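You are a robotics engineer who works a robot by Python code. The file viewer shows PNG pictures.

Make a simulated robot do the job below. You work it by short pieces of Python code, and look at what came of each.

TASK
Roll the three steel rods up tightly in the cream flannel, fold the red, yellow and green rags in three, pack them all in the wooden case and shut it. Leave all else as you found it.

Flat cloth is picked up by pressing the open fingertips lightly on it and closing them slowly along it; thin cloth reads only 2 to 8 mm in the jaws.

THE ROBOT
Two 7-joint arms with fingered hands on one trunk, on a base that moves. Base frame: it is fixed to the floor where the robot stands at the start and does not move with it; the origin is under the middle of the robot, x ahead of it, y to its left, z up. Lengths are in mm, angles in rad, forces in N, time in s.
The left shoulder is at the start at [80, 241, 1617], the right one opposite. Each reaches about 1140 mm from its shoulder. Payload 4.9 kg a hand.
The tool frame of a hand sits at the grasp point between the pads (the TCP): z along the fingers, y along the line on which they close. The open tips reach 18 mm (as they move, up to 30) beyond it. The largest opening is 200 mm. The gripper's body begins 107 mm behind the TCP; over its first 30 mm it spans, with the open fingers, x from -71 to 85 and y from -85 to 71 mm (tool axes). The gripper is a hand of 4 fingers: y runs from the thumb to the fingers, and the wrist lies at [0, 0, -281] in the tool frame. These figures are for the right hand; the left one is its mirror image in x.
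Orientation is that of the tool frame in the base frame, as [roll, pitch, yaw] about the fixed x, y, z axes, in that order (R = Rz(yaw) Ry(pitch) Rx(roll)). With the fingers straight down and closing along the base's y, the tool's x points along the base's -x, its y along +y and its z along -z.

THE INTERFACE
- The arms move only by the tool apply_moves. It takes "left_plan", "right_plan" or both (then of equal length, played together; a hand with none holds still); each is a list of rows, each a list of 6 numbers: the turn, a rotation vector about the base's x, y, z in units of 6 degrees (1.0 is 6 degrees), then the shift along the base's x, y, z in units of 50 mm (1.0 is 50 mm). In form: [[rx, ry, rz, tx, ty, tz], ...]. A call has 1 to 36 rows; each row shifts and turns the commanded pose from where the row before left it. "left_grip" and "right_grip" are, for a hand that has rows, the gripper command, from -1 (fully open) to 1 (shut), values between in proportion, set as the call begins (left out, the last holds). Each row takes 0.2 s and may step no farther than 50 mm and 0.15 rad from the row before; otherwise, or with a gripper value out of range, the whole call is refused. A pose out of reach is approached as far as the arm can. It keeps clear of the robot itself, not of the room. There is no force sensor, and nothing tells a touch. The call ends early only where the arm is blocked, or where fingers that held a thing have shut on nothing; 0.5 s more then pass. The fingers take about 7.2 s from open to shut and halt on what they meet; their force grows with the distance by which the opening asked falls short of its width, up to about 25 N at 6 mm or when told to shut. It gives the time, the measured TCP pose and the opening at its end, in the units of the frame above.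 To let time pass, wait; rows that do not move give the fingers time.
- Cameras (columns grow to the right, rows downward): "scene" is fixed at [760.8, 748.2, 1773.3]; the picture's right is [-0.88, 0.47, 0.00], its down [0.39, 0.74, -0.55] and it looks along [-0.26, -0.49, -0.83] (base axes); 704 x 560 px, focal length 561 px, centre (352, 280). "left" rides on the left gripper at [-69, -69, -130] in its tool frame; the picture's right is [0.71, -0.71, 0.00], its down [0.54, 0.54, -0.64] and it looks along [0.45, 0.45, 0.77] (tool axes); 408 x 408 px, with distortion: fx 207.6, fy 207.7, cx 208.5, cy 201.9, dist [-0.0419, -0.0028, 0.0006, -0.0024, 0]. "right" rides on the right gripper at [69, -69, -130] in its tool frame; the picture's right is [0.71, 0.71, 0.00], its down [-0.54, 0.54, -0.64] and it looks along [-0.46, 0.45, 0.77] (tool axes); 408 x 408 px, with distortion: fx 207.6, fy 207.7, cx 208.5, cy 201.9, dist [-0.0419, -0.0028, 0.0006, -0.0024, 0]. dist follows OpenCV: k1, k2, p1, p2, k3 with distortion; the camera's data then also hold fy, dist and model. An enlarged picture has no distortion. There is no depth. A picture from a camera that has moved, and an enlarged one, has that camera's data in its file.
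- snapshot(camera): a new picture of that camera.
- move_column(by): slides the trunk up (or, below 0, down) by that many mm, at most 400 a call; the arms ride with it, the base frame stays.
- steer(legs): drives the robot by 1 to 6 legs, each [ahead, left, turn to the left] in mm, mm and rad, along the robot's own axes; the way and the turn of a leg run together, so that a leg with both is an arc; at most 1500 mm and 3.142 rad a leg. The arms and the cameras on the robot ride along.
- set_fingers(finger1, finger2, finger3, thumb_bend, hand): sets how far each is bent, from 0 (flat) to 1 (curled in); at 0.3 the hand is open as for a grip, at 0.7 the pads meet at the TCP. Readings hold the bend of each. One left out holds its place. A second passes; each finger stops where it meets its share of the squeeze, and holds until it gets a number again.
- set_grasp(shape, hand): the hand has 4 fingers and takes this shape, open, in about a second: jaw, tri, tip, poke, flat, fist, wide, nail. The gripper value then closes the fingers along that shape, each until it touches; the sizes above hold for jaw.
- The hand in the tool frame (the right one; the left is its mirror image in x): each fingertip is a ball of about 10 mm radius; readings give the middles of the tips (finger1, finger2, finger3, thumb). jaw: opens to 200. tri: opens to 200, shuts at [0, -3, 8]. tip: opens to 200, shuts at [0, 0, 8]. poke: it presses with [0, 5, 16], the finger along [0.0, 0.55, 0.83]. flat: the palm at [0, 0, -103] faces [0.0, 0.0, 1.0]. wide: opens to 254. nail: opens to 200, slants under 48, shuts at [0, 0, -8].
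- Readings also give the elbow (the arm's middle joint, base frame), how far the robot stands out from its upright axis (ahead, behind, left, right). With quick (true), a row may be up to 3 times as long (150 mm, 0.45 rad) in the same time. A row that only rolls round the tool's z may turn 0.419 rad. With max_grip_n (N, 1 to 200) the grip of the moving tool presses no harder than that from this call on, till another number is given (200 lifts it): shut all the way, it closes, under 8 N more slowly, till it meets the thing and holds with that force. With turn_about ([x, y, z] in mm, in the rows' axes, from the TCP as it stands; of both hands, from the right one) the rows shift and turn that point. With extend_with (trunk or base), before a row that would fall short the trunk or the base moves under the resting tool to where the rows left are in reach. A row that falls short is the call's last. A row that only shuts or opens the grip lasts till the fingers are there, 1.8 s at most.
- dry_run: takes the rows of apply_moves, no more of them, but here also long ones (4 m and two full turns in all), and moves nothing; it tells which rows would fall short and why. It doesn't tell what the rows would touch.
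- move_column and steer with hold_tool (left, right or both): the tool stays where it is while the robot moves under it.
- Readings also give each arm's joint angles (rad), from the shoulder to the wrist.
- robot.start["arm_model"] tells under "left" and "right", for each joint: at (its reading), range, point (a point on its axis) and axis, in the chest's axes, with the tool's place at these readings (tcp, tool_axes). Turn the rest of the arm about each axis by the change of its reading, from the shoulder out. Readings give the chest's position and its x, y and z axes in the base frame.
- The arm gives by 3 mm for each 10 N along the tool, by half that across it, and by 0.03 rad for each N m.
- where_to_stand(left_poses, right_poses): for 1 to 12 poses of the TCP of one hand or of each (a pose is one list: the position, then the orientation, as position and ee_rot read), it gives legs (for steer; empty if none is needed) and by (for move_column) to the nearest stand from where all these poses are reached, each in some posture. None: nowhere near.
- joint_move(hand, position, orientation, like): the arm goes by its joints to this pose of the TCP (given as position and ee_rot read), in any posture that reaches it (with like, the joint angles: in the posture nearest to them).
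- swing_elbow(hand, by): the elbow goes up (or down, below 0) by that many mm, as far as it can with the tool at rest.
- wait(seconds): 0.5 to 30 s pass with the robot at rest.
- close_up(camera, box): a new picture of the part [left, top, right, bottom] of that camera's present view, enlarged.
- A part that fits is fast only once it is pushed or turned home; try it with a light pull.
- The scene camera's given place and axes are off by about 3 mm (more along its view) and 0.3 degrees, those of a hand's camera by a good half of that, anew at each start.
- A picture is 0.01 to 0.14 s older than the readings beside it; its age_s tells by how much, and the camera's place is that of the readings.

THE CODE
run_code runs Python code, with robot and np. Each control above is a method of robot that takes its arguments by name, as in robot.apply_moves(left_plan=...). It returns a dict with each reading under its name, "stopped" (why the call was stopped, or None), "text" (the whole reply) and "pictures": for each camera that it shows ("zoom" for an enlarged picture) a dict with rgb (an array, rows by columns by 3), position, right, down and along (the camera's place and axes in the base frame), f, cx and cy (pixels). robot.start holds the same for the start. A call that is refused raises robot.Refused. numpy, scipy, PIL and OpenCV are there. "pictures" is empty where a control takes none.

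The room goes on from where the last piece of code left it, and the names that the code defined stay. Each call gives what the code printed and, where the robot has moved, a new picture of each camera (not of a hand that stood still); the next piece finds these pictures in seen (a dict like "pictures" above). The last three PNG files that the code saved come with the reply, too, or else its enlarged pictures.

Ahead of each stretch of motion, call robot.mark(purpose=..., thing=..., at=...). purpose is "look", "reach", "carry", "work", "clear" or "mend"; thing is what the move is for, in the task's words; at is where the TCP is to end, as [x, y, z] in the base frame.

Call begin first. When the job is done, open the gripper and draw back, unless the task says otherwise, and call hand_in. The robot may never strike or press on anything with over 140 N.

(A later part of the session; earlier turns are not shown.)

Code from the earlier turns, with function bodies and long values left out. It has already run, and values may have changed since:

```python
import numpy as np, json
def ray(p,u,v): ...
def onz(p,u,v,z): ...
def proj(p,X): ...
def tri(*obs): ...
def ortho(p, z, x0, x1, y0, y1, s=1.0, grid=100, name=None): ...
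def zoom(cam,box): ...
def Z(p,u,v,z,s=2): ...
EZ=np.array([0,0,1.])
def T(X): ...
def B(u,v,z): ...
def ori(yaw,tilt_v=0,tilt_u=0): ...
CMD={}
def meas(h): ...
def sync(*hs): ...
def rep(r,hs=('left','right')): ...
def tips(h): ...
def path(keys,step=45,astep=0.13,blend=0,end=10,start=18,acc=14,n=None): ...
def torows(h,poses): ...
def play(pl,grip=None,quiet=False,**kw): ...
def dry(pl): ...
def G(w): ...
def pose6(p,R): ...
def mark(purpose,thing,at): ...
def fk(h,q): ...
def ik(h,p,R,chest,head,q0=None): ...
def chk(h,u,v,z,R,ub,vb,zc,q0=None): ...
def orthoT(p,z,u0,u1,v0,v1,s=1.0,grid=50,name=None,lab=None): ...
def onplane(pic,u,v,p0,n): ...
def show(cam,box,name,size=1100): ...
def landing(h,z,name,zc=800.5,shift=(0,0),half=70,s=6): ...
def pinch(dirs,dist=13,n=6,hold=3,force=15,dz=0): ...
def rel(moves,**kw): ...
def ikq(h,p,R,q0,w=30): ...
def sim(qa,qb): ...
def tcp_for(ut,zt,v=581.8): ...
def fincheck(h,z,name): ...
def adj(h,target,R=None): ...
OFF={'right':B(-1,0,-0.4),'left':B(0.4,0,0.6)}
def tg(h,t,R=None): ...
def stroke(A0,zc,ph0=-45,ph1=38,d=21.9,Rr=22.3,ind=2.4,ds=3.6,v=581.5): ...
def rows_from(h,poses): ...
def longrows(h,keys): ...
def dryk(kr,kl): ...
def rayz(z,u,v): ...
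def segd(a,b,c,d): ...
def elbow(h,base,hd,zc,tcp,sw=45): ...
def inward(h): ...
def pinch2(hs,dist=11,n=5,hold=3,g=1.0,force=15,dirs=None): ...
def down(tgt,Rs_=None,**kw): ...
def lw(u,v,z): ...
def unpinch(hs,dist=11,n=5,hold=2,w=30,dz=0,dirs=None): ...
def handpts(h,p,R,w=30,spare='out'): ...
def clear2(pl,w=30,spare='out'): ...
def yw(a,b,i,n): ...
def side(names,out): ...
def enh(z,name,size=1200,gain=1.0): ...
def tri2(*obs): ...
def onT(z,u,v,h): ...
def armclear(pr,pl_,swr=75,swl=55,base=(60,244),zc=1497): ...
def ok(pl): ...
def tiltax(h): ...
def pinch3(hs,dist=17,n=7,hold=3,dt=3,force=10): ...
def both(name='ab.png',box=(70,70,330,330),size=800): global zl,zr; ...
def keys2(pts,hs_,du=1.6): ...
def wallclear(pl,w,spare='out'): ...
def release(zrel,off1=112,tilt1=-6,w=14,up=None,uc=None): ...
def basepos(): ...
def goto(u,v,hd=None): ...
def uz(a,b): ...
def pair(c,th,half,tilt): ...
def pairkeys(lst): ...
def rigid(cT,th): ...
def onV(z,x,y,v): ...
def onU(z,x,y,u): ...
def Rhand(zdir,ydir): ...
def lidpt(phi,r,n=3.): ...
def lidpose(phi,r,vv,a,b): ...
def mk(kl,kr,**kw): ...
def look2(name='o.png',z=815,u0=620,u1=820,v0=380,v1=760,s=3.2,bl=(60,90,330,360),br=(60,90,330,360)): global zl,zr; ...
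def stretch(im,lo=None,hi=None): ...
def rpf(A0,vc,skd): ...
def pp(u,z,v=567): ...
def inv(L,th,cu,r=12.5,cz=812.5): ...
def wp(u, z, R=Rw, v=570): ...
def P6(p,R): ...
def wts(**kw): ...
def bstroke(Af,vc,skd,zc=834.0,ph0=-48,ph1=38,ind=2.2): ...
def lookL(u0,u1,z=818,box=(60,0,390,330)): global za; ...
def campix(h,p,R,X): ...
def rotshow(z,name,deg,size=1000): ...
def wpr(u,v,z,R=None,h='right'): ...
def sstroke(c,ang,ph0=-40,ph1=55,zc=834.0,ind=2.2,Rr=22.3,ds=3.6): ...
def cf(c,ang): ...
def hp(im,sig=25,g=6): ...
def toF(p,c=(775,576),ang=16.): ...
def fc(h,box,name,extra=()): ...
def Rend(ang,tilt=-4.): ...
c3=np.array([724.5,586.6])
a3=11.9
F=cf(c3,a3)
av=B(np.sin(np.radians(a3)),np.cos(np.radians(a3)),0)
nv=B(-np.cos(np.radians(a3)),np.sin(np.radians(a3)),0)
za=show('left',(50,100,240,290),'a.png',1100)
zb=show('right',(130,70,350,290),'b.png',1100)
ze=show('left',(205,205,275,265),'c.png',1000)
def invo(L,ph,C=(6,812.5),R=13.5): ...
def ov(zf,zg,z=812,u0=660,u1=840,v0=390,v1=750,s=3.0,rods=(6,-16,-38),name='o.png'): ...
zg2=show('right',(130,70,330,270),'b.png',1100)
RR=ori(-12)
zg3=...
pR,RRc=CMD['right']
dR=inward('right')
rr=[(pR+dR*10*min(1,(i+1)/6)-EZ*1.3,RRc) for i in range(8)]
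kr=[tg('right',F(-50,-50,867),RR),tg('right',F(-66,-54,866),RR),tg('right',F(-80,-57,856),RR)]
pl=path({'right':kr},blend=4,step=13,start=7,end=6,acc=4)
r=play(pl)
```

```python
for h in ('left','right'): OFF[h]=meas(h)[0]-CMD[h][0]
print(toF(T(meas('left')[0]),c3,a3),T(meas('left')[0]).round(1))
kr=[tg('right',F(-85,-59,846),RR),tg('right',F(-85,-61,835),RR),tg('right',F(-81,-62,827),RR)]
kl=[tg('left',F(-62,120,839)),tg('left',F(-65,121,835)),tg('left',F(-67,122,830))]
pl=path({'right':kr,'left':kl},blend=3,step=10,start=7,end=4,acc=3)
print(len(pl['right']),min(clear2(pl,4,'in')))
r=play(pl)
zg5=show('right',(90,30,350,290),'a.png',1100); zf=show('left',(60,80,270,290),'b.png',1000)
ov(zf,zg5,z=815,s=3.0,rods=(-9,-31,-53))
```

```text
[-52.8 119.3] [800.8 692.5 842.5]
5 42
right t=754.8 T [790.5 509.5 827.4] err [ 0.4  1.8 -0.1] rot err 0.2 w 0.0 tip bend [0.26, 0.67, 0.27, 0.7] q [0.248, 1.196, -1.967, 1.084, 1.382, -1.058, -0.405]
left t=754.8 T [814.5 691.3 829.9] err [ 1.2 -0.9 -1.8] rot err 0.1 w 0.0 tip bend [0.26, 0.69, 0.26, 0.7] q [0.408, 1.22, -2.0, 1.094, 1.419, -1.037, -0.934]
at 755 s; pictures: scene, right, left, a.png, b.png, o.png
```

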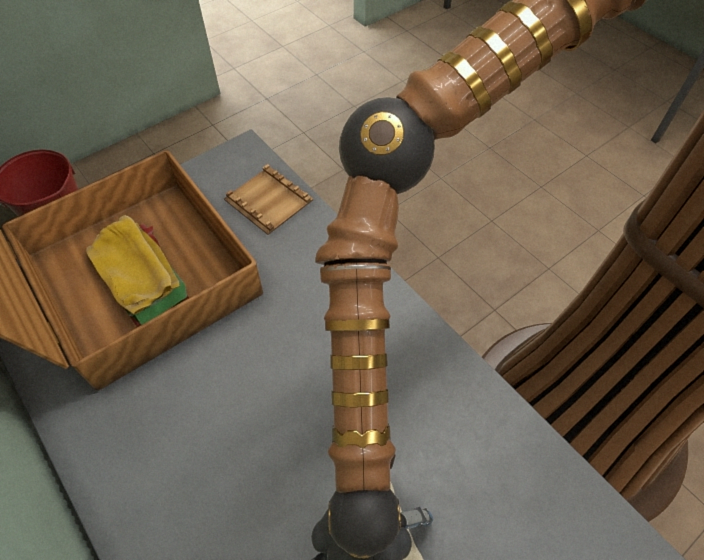

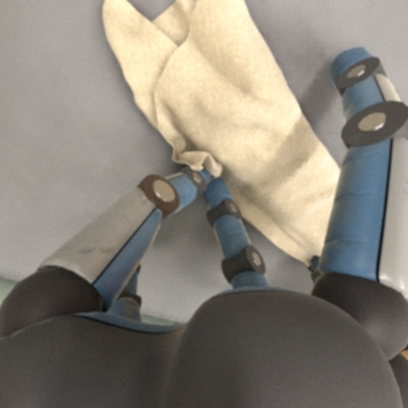

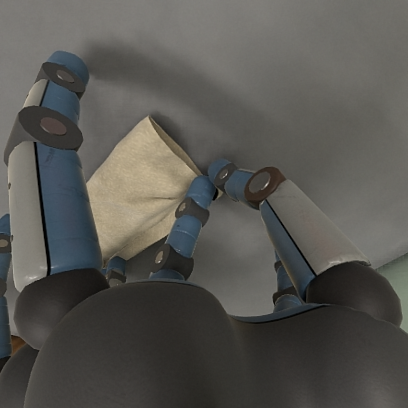

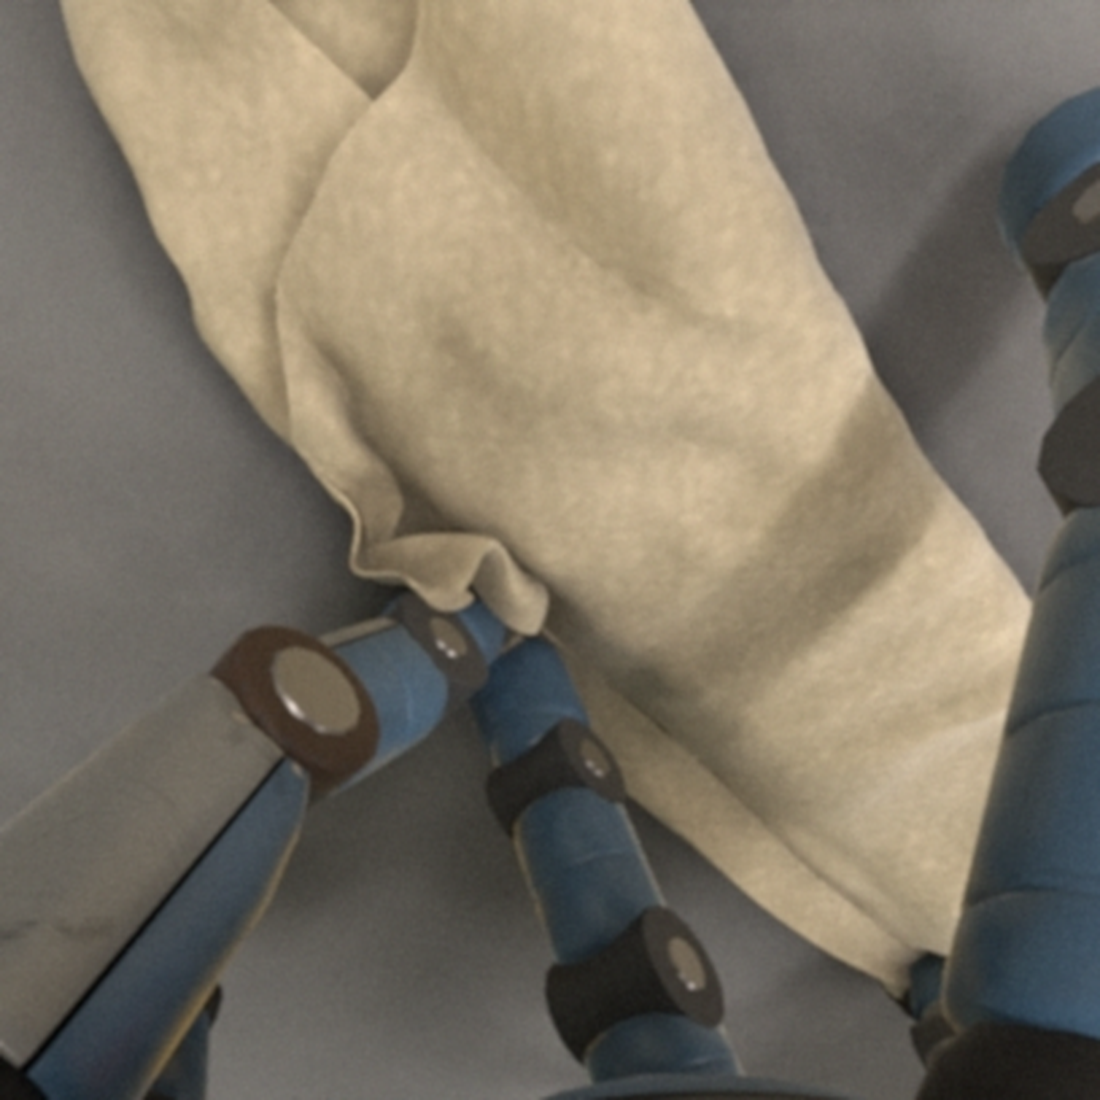

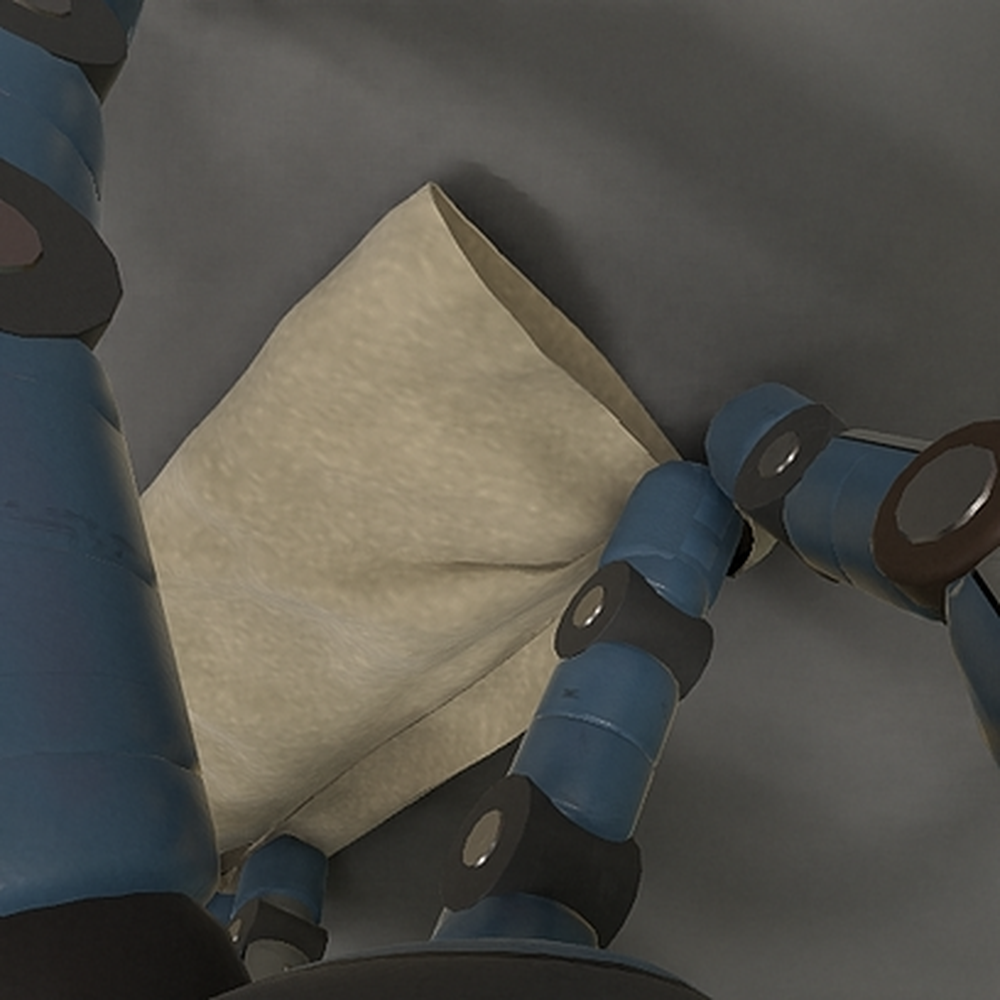

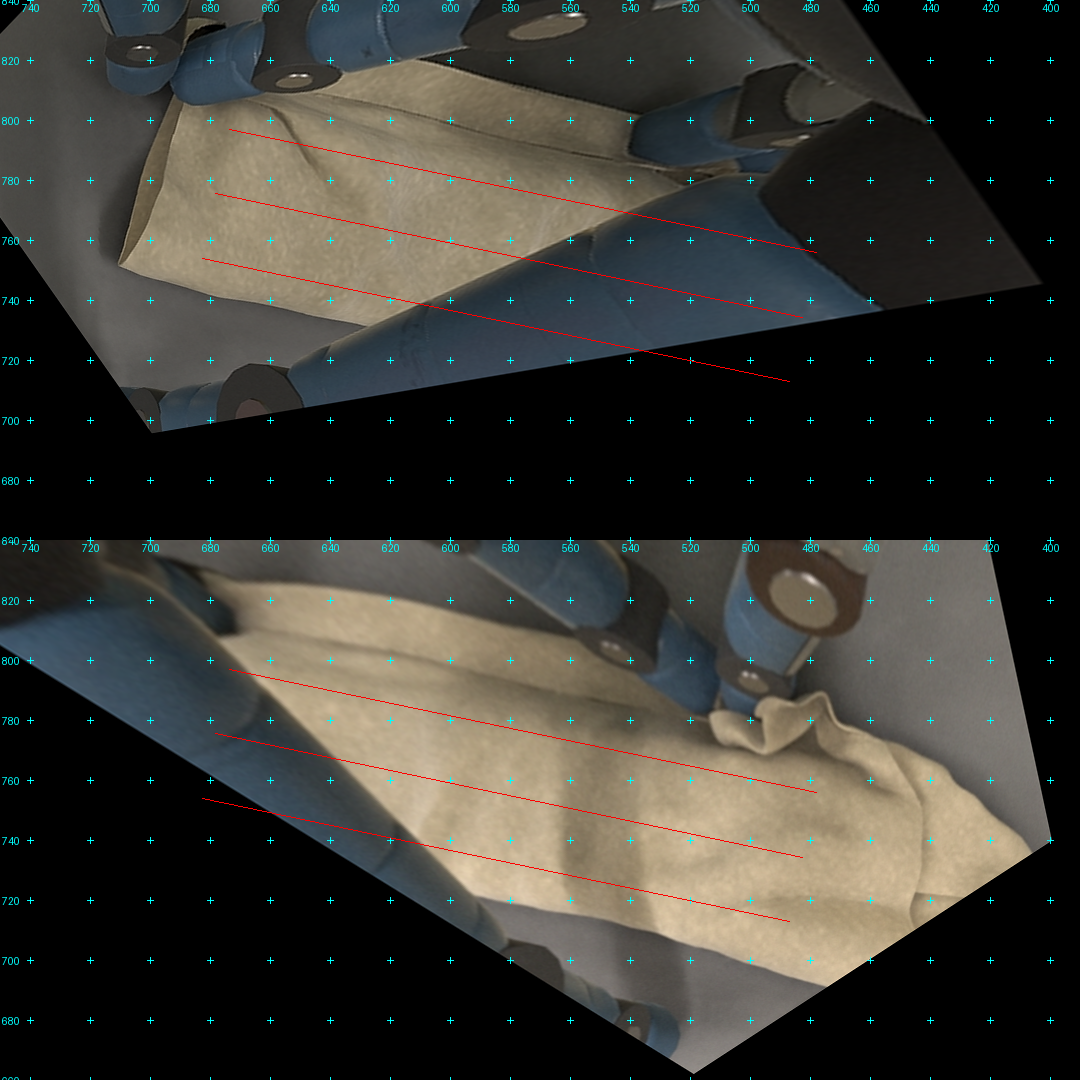

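```python
pL,RLc=CMD['left'];pR,RRc=CMD['right'];dL=inward('left');dR=inward('right')
rl=[(pL-dL*11*min(1,(i+1)/4),RLc) for i in range(4)]
rr=[(pR-nv*3*min(1,(i+1)/4),RRc) for i in range(4)]
for z,o,a in ((2,5,1),(8,13,4),(20,19,9),(38,18,14),(56,10,18),(68,2,20)):
    rl.append((rl[3][0]+EZ*z-nv*o*0.6+av*a*1.6,RLc)); rr.append((rr[3][0]+EZ*z-nv*o-av*a*2,RRc))
pl={'left':rl,'right':rr}
print(ok(pl),clear2(pl,26,'out'))
mark('clear','cream flannel: rolled round the rods',rl[-1][0])
r=play(pl,grip={'left':G(26),'right':G(26)})
both('ab.png',box=(60,40,350,330),size=800)
```

```text
True [44, 47, 50, 53, 56, 68, 86, 103, 117, 124]
left t=757.3 T [825.2 734.  897.5] err [ 2.2 -0.1 -2.2] rot err 0.1 w 26.6 tip bend [0.0, 0.65, 0.0, 0.65] q [0.518, 1.316, -1.976, 1.229, 1.443, -1.107, -0.946]
right t=757.3 T [787.3 468.6 895.1] err [ 0.6  1.1 -0.4] rot err 0.2 w 28.1 tip bend [0.0, 0.65, 0.0, 0.64] q [0.389, 1.299, -1.965, 1.3, 1.384, -1.124, -0.358]
at 757 s; pictures: scene, right, left, ab.png
```

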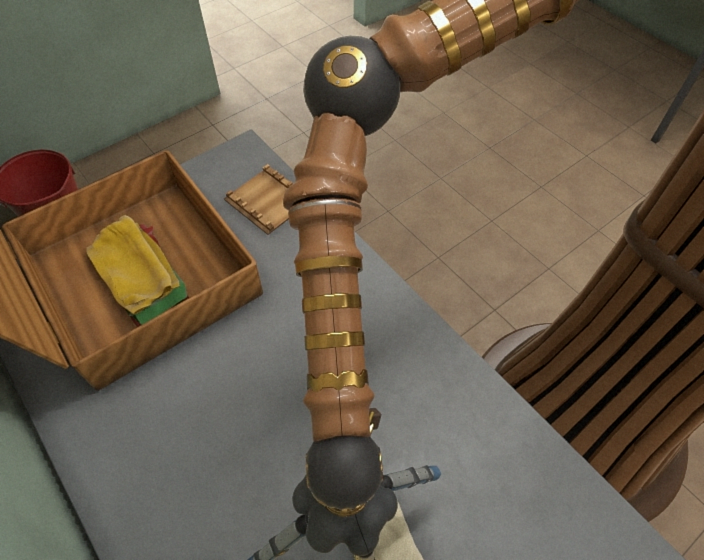

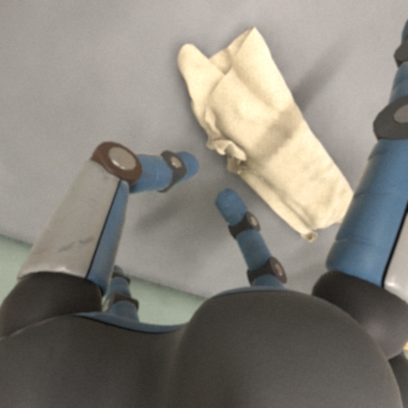

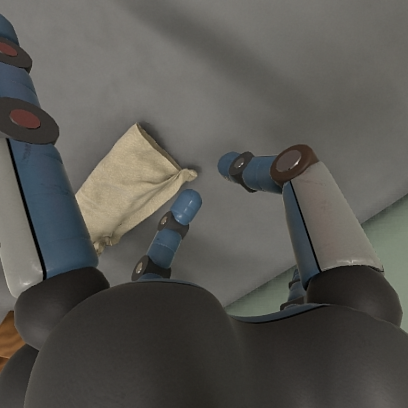

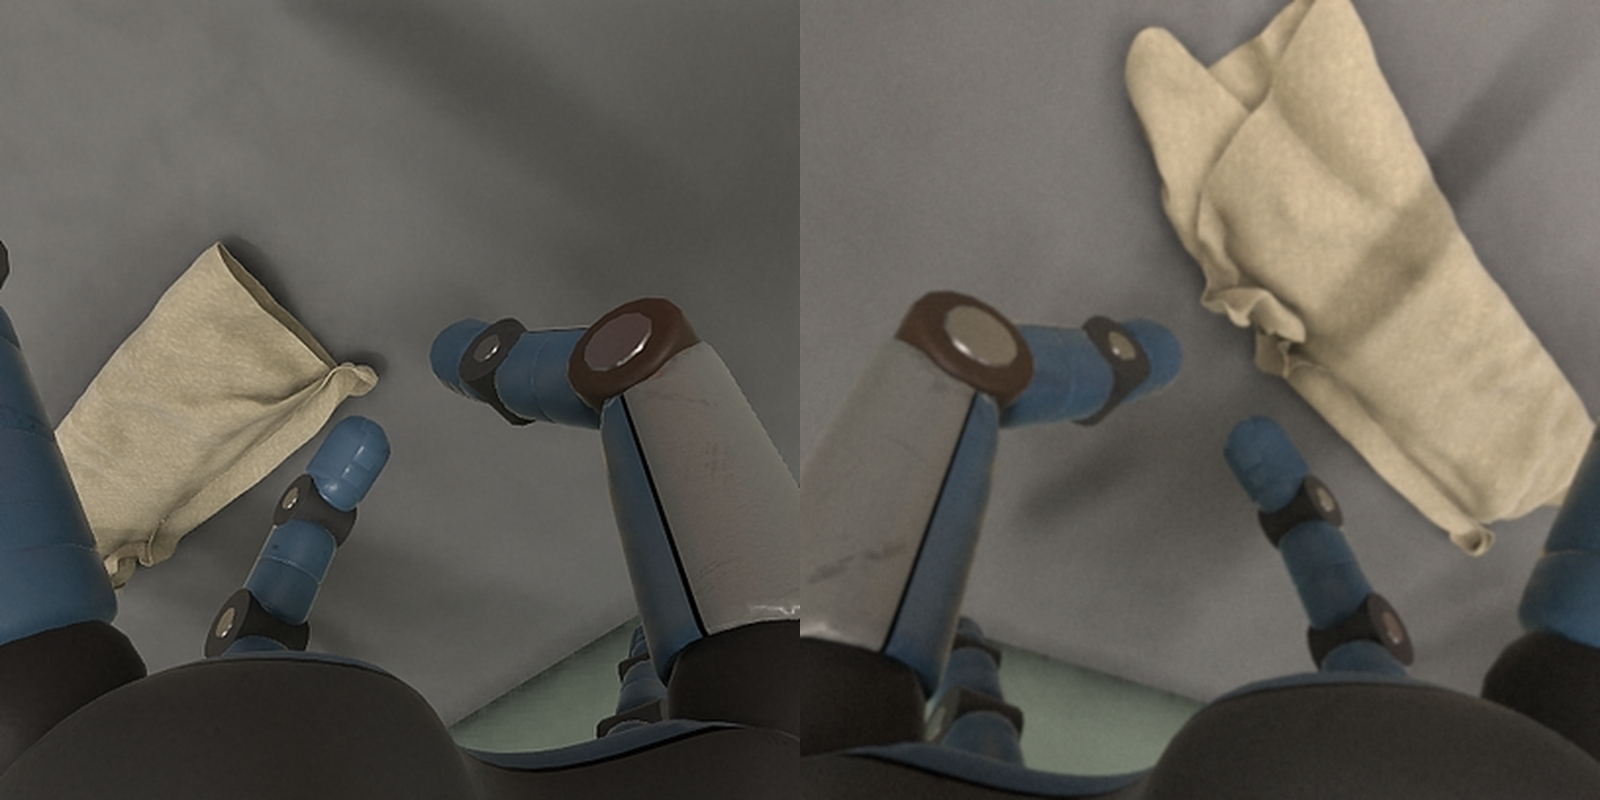

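```python
zf6=show('left',(65,110,215,260),'a.png',1100); zg6=show('right',(160,15,385,255),'b.png',1200)
ov(zf6,zg6,z=812,s=3.0,rods=(-11,-33,-55))
```

```text
at 757 s; pictures: a.png, b.png, o.png
```

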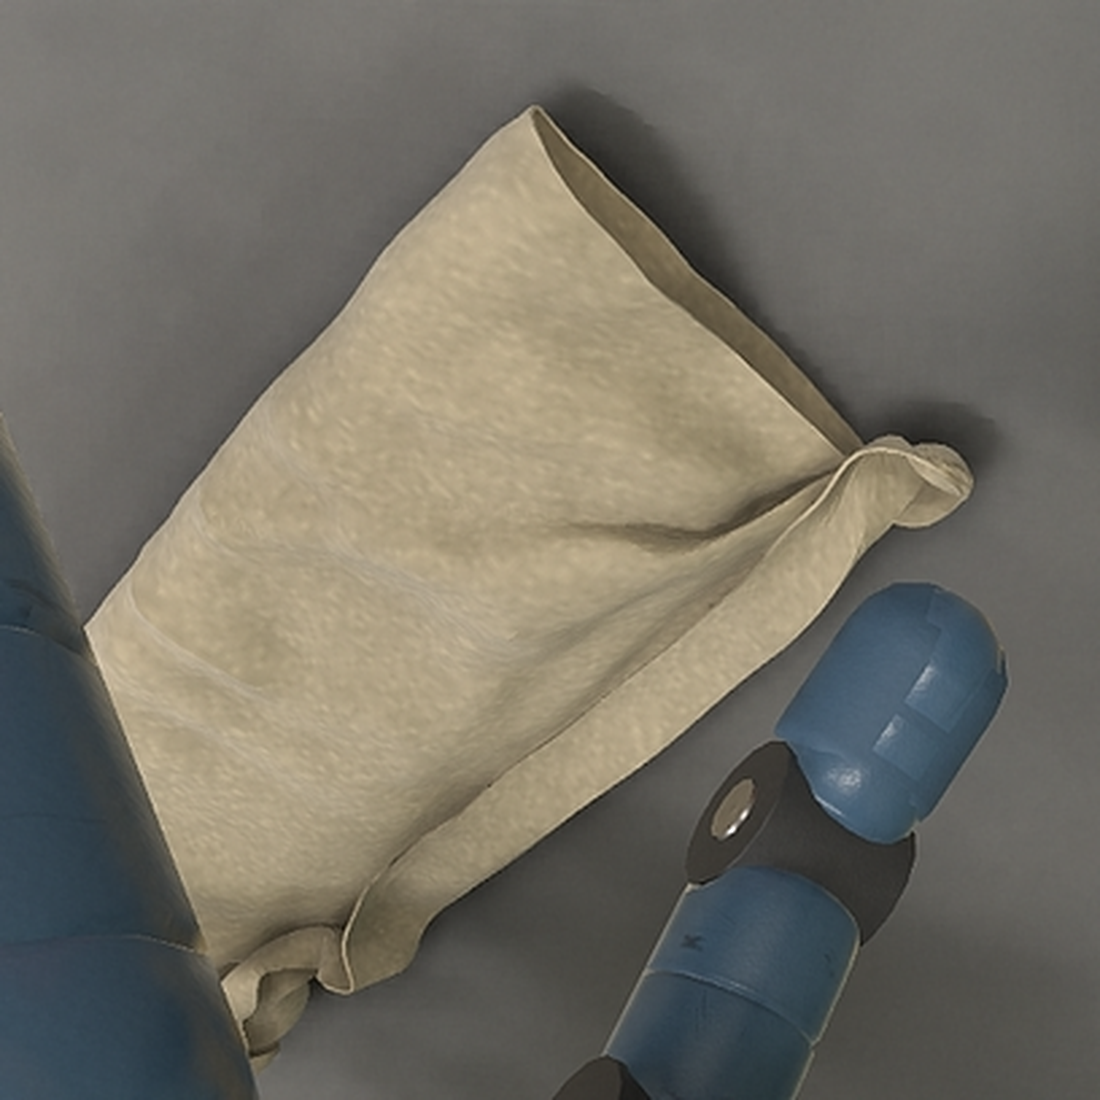

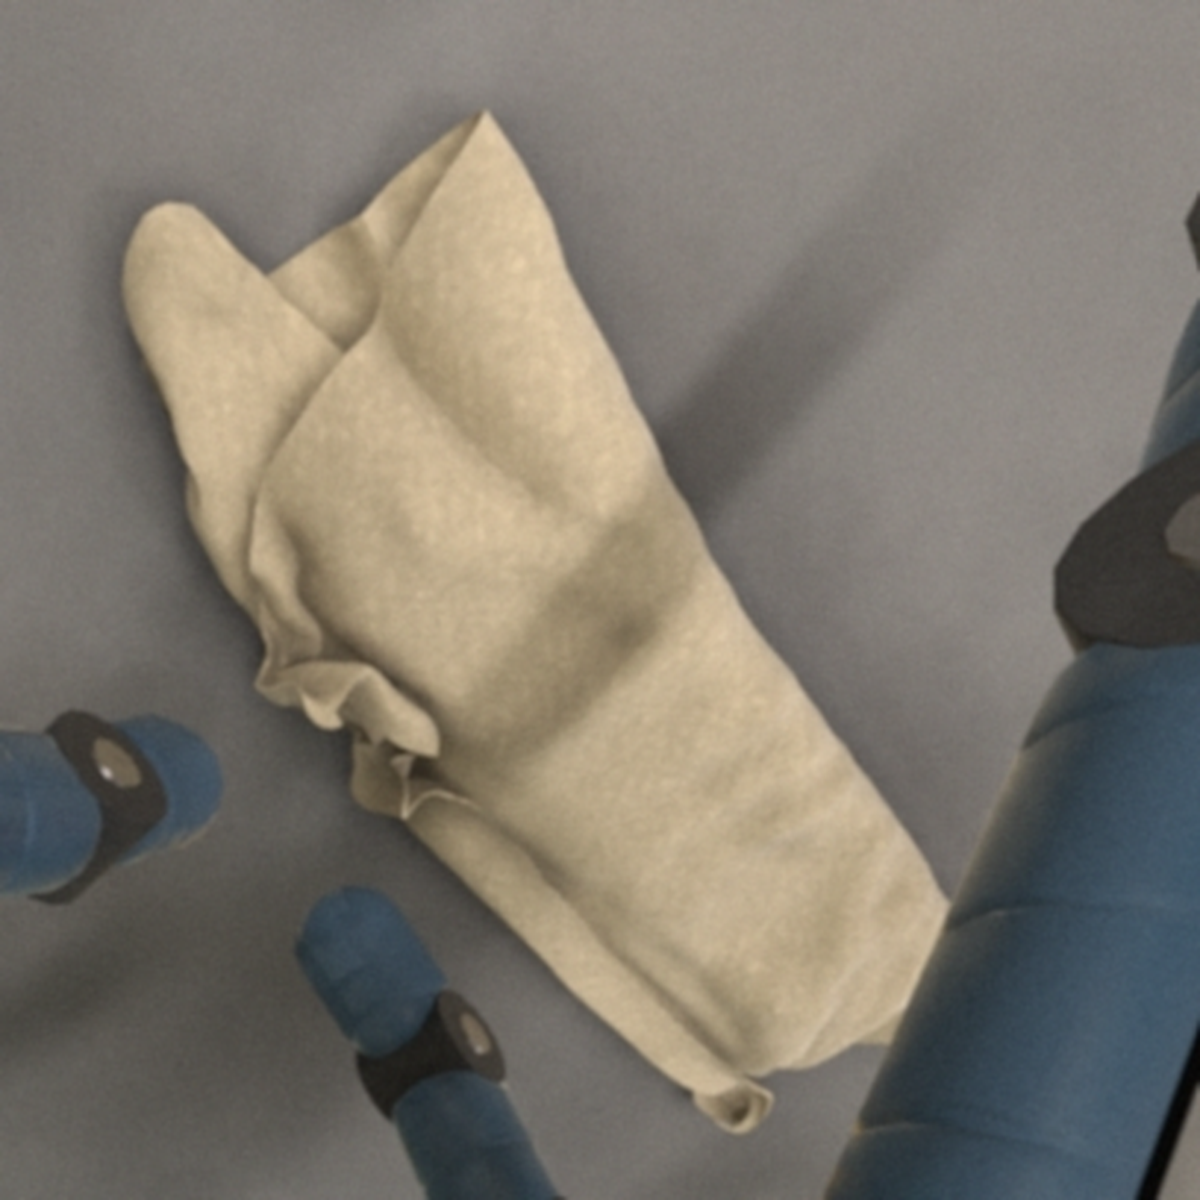

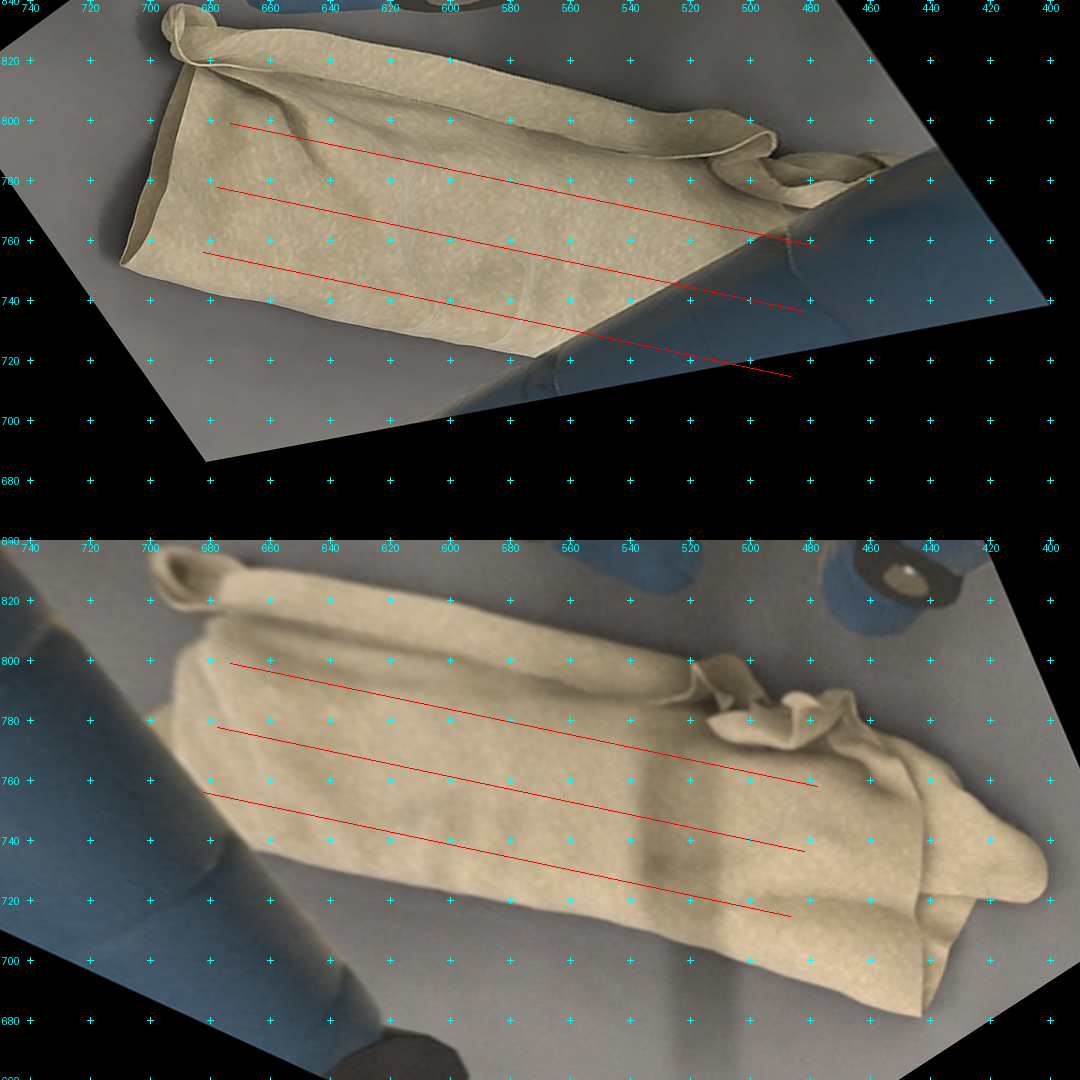

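```python
zs=zoom('scene',(0,130,290,400))
a=orthoT(zs,815,630,1020,-390,30,s=2.6,grid=20); a.save('a.png')
print(robot.start['arm_model']['left'])
```

```text
{'at': [-1.2617, -0.78435, 1.12347, 2.13297, 0.69586, -1.68791, 1.95669], 'range': [[-1.8675, 1.8675], [-1.15192, 2.16421], [-2.56563, 2.56563], [0.03491, 2.56563], [-2.86234, 2.86234], [-2.00713, 2.00713], [-3.00197, 3.00197]], 'point': [[74.8, 241.1, 110.7], [75.1, 241.1, 0.4], [46.6, 331.3, -94.7], [19.4, 541.2, -329.0], [154.5, 515.1, -344.5], [412.6, 410.3, -310.4], [413.0, 410.2, -380.4]], 'axis': [[-0.003, 0.0001, 1.0], [-0.9526, -0.3042, -0.0029], [0.2127, -0.6728, 0.7086], [-0.2161, -0.7396, -0.6374], [-0.9197, 0.3734, -0.1215], [-0.376, -0.9266, -0.0015], [-0.005, 0.0004, 1.0]], 'slides': [False, False, False, False, False, False, False], 'tcp': [414.1, 410.2, -591.1], 'tool_axes': [[-1.0, -0.0003, -0.005], [-0.0003, 1.0, -0.0004], [0.005, -0.0004, -1.0]]}
at 757 s; pictures: a.png
```

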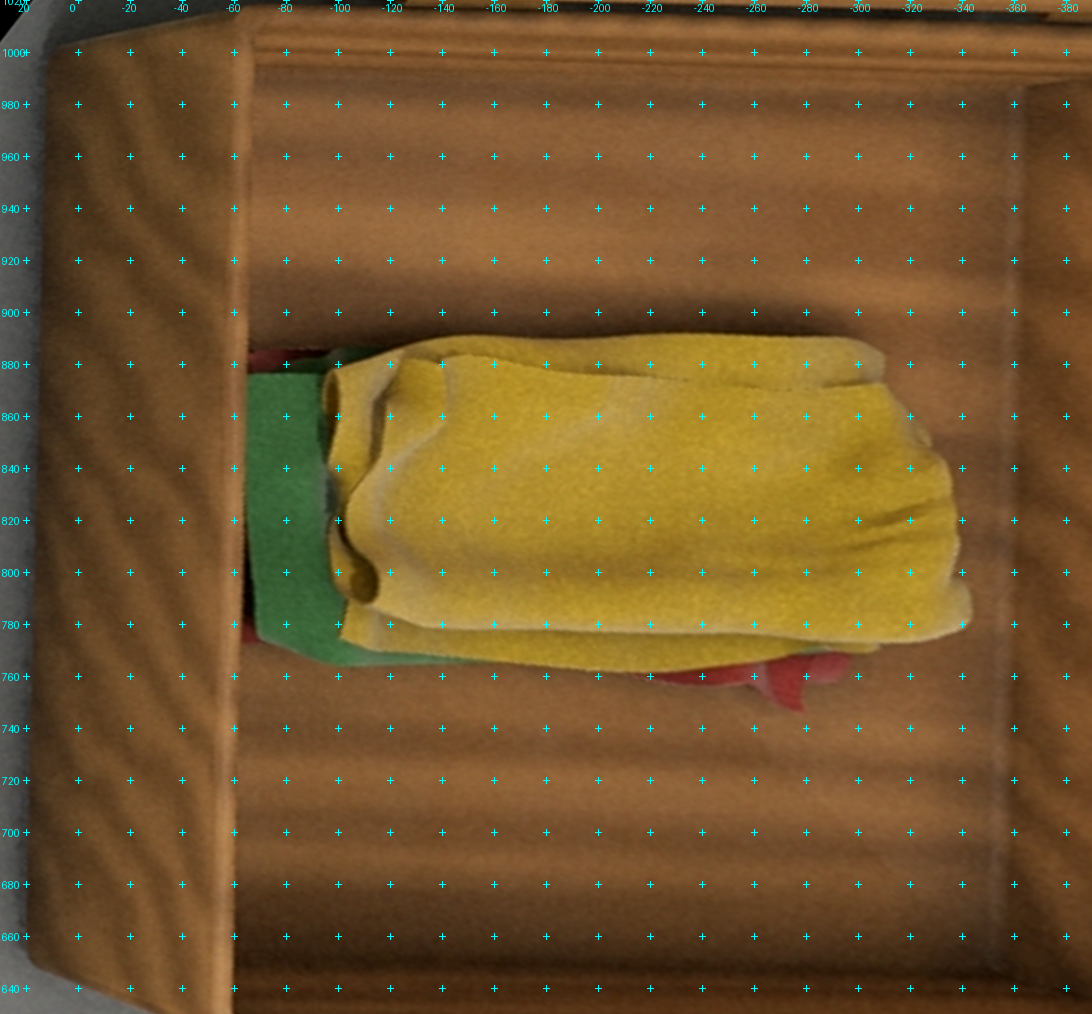

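```python
def sil(z,px,py,side,R=12.5,zc=813.):
    """n of the centre of a circle of radius R tangent to the ray; side=-1 far, +1 near"""
    p1=onT(z,px,py,zc);p2=onT(z,px,py,zc+20)
    f1=toF(p1,c3,a3);f2=toF(p2,c3,a3); sl=(f2[0]-f1[0])/20
    return round(float(f1[0]-side*R*np.hypot(1,sl)),1),float(f1[1])
print('after far flap release, left cam far side',[sil(za,*p,-1) for p in ((960,752),(870,790),(760,835),(500,925),(400,955),(300,965))])
print('  right cam far side',[sil(zb,*p,-1) for p in ((110,665),(220,745),(330,808),(440,880),(550,935))])
print('  end view',[sil(ze,*p,-1) for p in ((740,740),(640,810),(560,880),(400,975))],toF(onT(ze,830,640,813),c3,a3))
print('after wrap, right cam far',[sil(zg3,*p,-1) for p in ((200,670),(280,738),(350,785),(460,845),(545,908))])
print('   near',[sil(zg3,*p,1,R=14) for p in ((300,75),(450,270),(600,450),(750,590),(900,730))])
print('now near',[sil(zg6,*p,1,R=14) for p in ((600,320),(680,490),(760,635),(860,770),(940,895))],[sil(zf6,*p,1,R=14) for p in ((440,195),(330,325),(230,440),(120,590))])
print('now far (hem)',[toF(onT(zg6,*p,810),c3,a3).tolist() for p in ((420,840),(520,940),(600,1015),(690,1088))],[toF(onT(zf6,*p,810),c3,a3).tolist() for p in ((820,615),(700,715),(560,825),(440,912))])
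print(tri2((zf6,345,965),(zg6,405,812)),tri2((zf6,965,490),(zg6,752,1125)))
```

```text
after far flap release, left cam far side [(-33.2, 103.1), (-36.8, 74.7), (-40.9, 37.6), (-45.4, -57.2), (-45.4, -96.4), (-36.8, -129.5)]
  right cam far side [(-42.8, -100.6), (-45.3, -59.5), (-42.5, -17.5), (-42.4, 33.4), (-36.1, 84.0)]
  end view [(-31.0, 101.0), (-33.2, 87.2), (-36.8, 74.0), (-38.3, 51.2)] [-44.4 116.2]
after wrap, right cam far [(-65.0, -65.5), (-67.2, -43.2), (-66.7, -24.3), (-62.9, 5.3), (-63.4, 34.6)]
   near [(-4.3, -117.8), (-7.7, -85.1), (-10.3, -46.5), (-8.3, -5.6), (-6.0, 44.0)]
now near [(-3.8, -110.6), (-8.4, -73.0), (-11.2, -32.1), (-9.8, 18.6), (-10.7, 73.3)] [(-13.1, 105.4), (-12.9, 74.2), (-12.3, 43.0), (-14.0, -0.9)]
now far (hem) [[-88.8, -41.4], [-90.2, 6.9], [-90.3, 50.1], [-87.5, 101.2]] [[-91.2, 85.0], [-91.6, 49.1], [-90.9, 3.1], [-88.9, -39.4]]
(array([792.2, 513.8, 820.6]), [1.2, 1.2]) (array([832.7, 694.2, 816.1]), [3.6, 3.6])
at 757 s; pictures: none, as the robot has not moved
```

```python
za7=show('right',(195,125,265,185),'a.png',1100); zb7=show('left',(165,155,215,200),'b.png',1000); zc7=show('left',(85,220,135,265),'c.png',1000)
```

```text
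at 757 s; pictures: a.png, b.png, c.png
```

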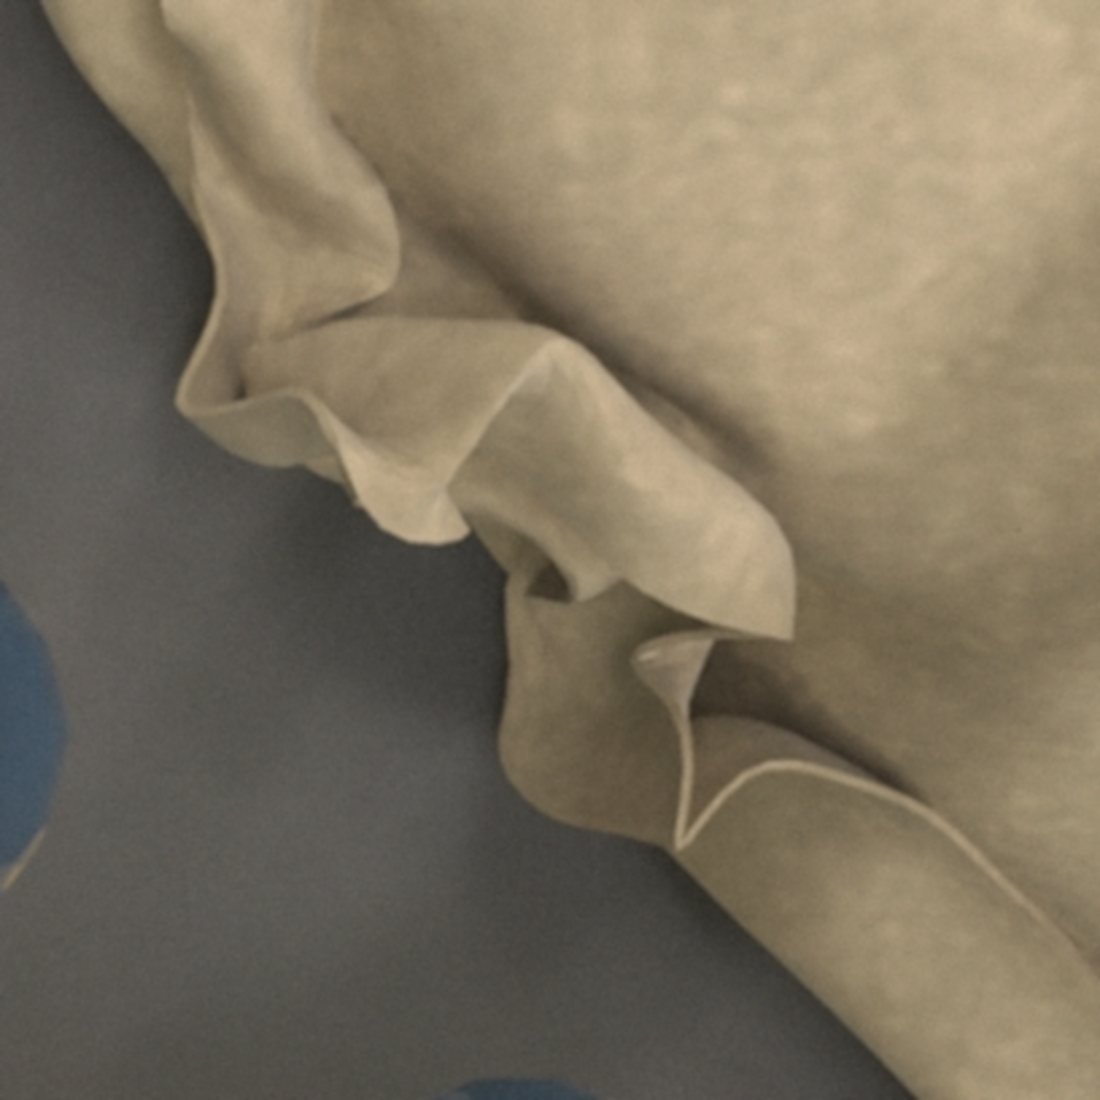

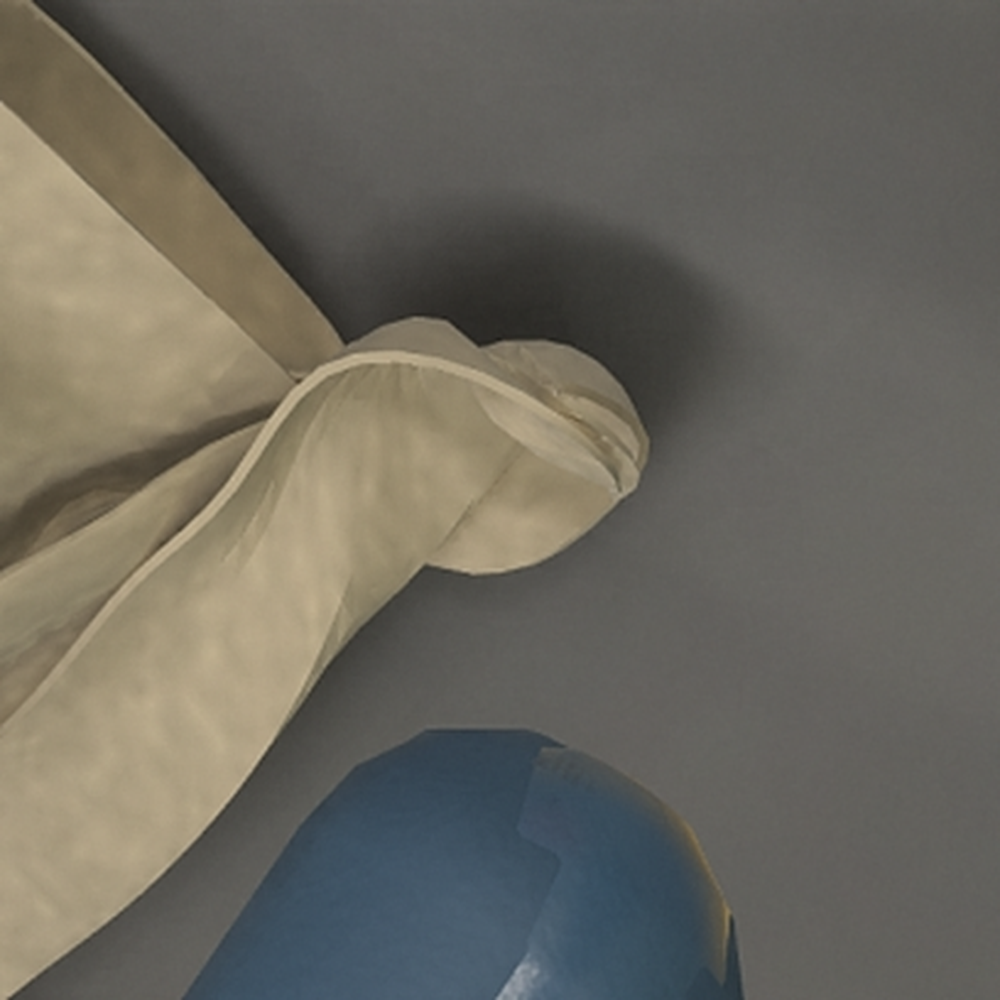

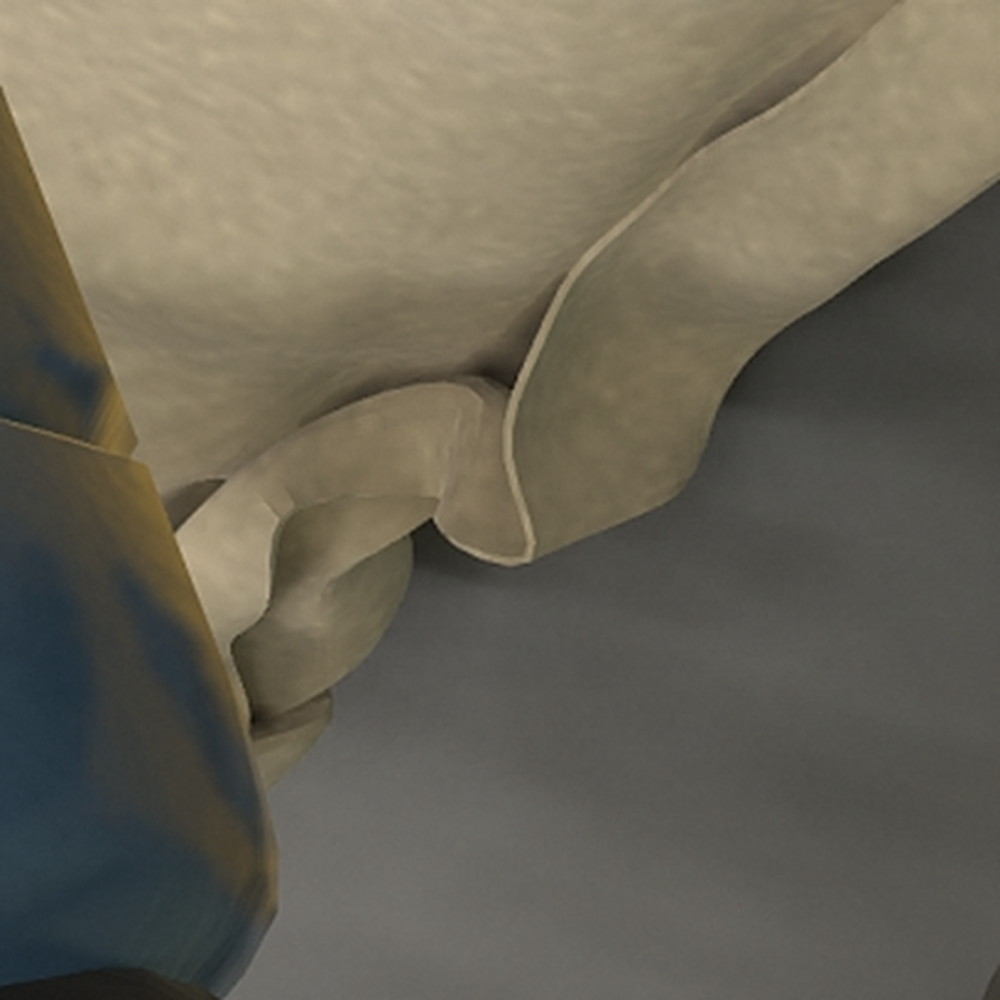

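```python
for nm,p in (('corner',(420,530)),('peak',(555,345)),('k1',(180,403)),('k2',(305,395)),('hemR',(790,635)),('pleat',(682,848))):
    print(nm,[(z,toF(onT(za7,*p,z),c3,a3).tolist()) for z in (815,825,833)])
for nm,p1,p2 in (('pleat',(682,848),(527,557)),('hemR',(790,635),(478,400)),('peak',(555,345),(178,545)),('x',(622,582),(278,515))):
    q,e=tri2((za7,*p1),(zc7,*p2)); print(nm,q,e,toF(q,c3,a3))
for nm,p in (('tip',(622,490)),('top',(400,355)),('bot',(480,572)),('root',(295,380))):
    print(nm,[(z,toF(onT(zb7,*p,z),c3,a3).tolist()) for z in (808,815,822)])
zq=show('right',(290,215,335,255),'a.png',800)
```

```text
corner [(815, [-81.7, -86.4]), (825, [-78.6, -90.4]), (833, [-76.1, -93.7])]
peak [(815, [-65.7, -90.1]), (825, [-63.4, -93.9]), (833, [-61.5, -97.0])]
k1 [(815, [-87.0, -105.3]), (825, [-83.6, -108.4]), (833, [-80.9, -110.9])]
k2 [(815, [-80.4, -99.5]), (825, [-77.4, -103.0]), (833, [-74.9, -105.7])]
hemR [(815, [-68.2, -61.1]), (825, [-65.7, -66.4]), (833, [-63.7, -70.6])]
pleat [(815, [-85.5, -52.6]), (825, [-82.2, -58.2]), (833, [-79.6, -62.8])]
pleat [793.8 512.9 824.6] [0.7, 0.7] [-83.  -57.8]
hemR [782.9 513.9 812.3] [3.2, 3.2] [-72.1 -59.1]
peak [770.6 484.6 815.9] [0.6, 0.6] [-66.1 -90.3]
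x [778.4 498.  819.8] [1.8, 1.8] [-71.  -75.6]
tip [(808, [-91.9, 121.9]), (815, [-88.9, 125.4]), (822, [-85.9, 128.9])]
top [(808, [-75.7, 118.9]), (815, [-73.2, 122.5]), (822, [-70.7, 126.1])]
bot [(808, [-90.1, 110.8]), (815, [-87.2, 114.7]), (822, [-84.2, 118.5])]
root [(808, [-72.5, 112.8]), (815, [-70.1, 116.6]), (822, [-67.7, 120.4])]
at 757 s; pictures: a.png
```

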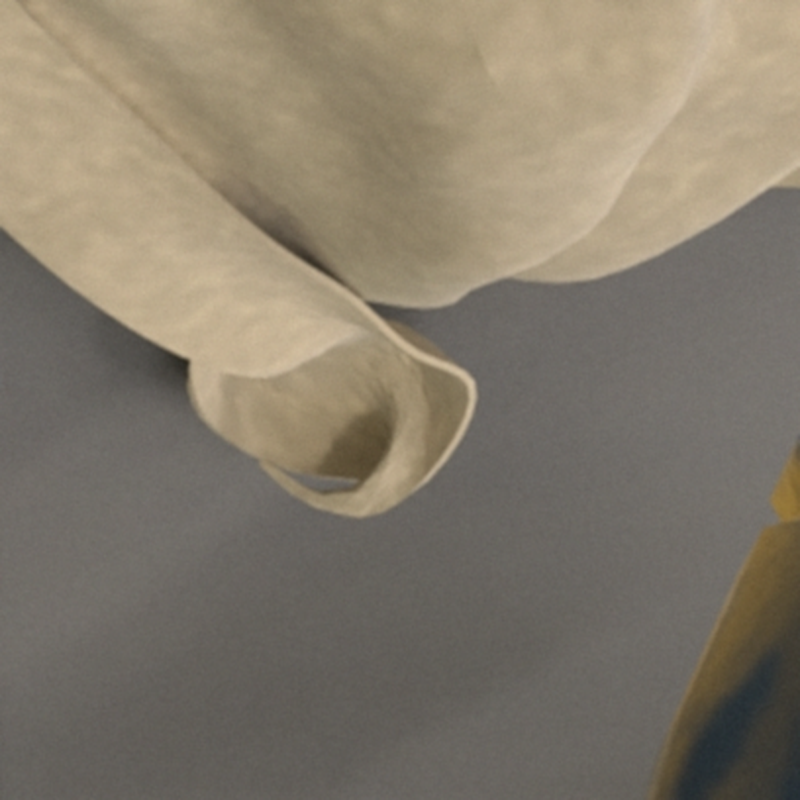

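```python
for h in ('left','right'): OFF[h]=meas(h)[0]-CMD[h][0]
RL=ori(-190);RR=ori(-12)
kl=[tg('left',F(-80,128,865),RL),tg('left',F(-83,121,842),RL)]
kr=[tg('right',F(-81,-94,868),RR),tg('right',F(-80,-91,848),RR)]
pl=path({'left':kl,'right':kr},blend=4,step=22,start=12,end=5,acc=8)
print(len(pl['left']),ok(pl),min(clear2(pl,30,'out')))
mark('mend','cream flannel: open its outer flap to tighten the inner turn',B(*F(-80,-91,830)))
r=play(pl,grip={'left':G(28),'right':G(30)})
za8=show('right',(160,115,270,225),'a.png',1000); zb8=show('left',(150,125,260,235),'b.png',1000)
```

```text
6 True 65
left t=758.8 T [830.6 687.4 842.4] err [ 2.1 -0.6 -1.8] rot err 0.1 w 27.3 tip bend [0.0, 0.65, 0.0, 0.65] q [0.384, 1.227, -1.97, 1.051, 1.44, -1.061, -0.967]
right t=758.8 T [783.5 481.7 847.6] err [ 0.1  1.8 -0.8] rot err 0.2 w 31.6 tip bend [0.0, 0.64, 0.0, 0.64] q [0.333, 1.234, -1.983, 1.197, 1.368, -1.077, -0.379]
at 759 s; pictures: scene, right, left, a.png, b.png
```

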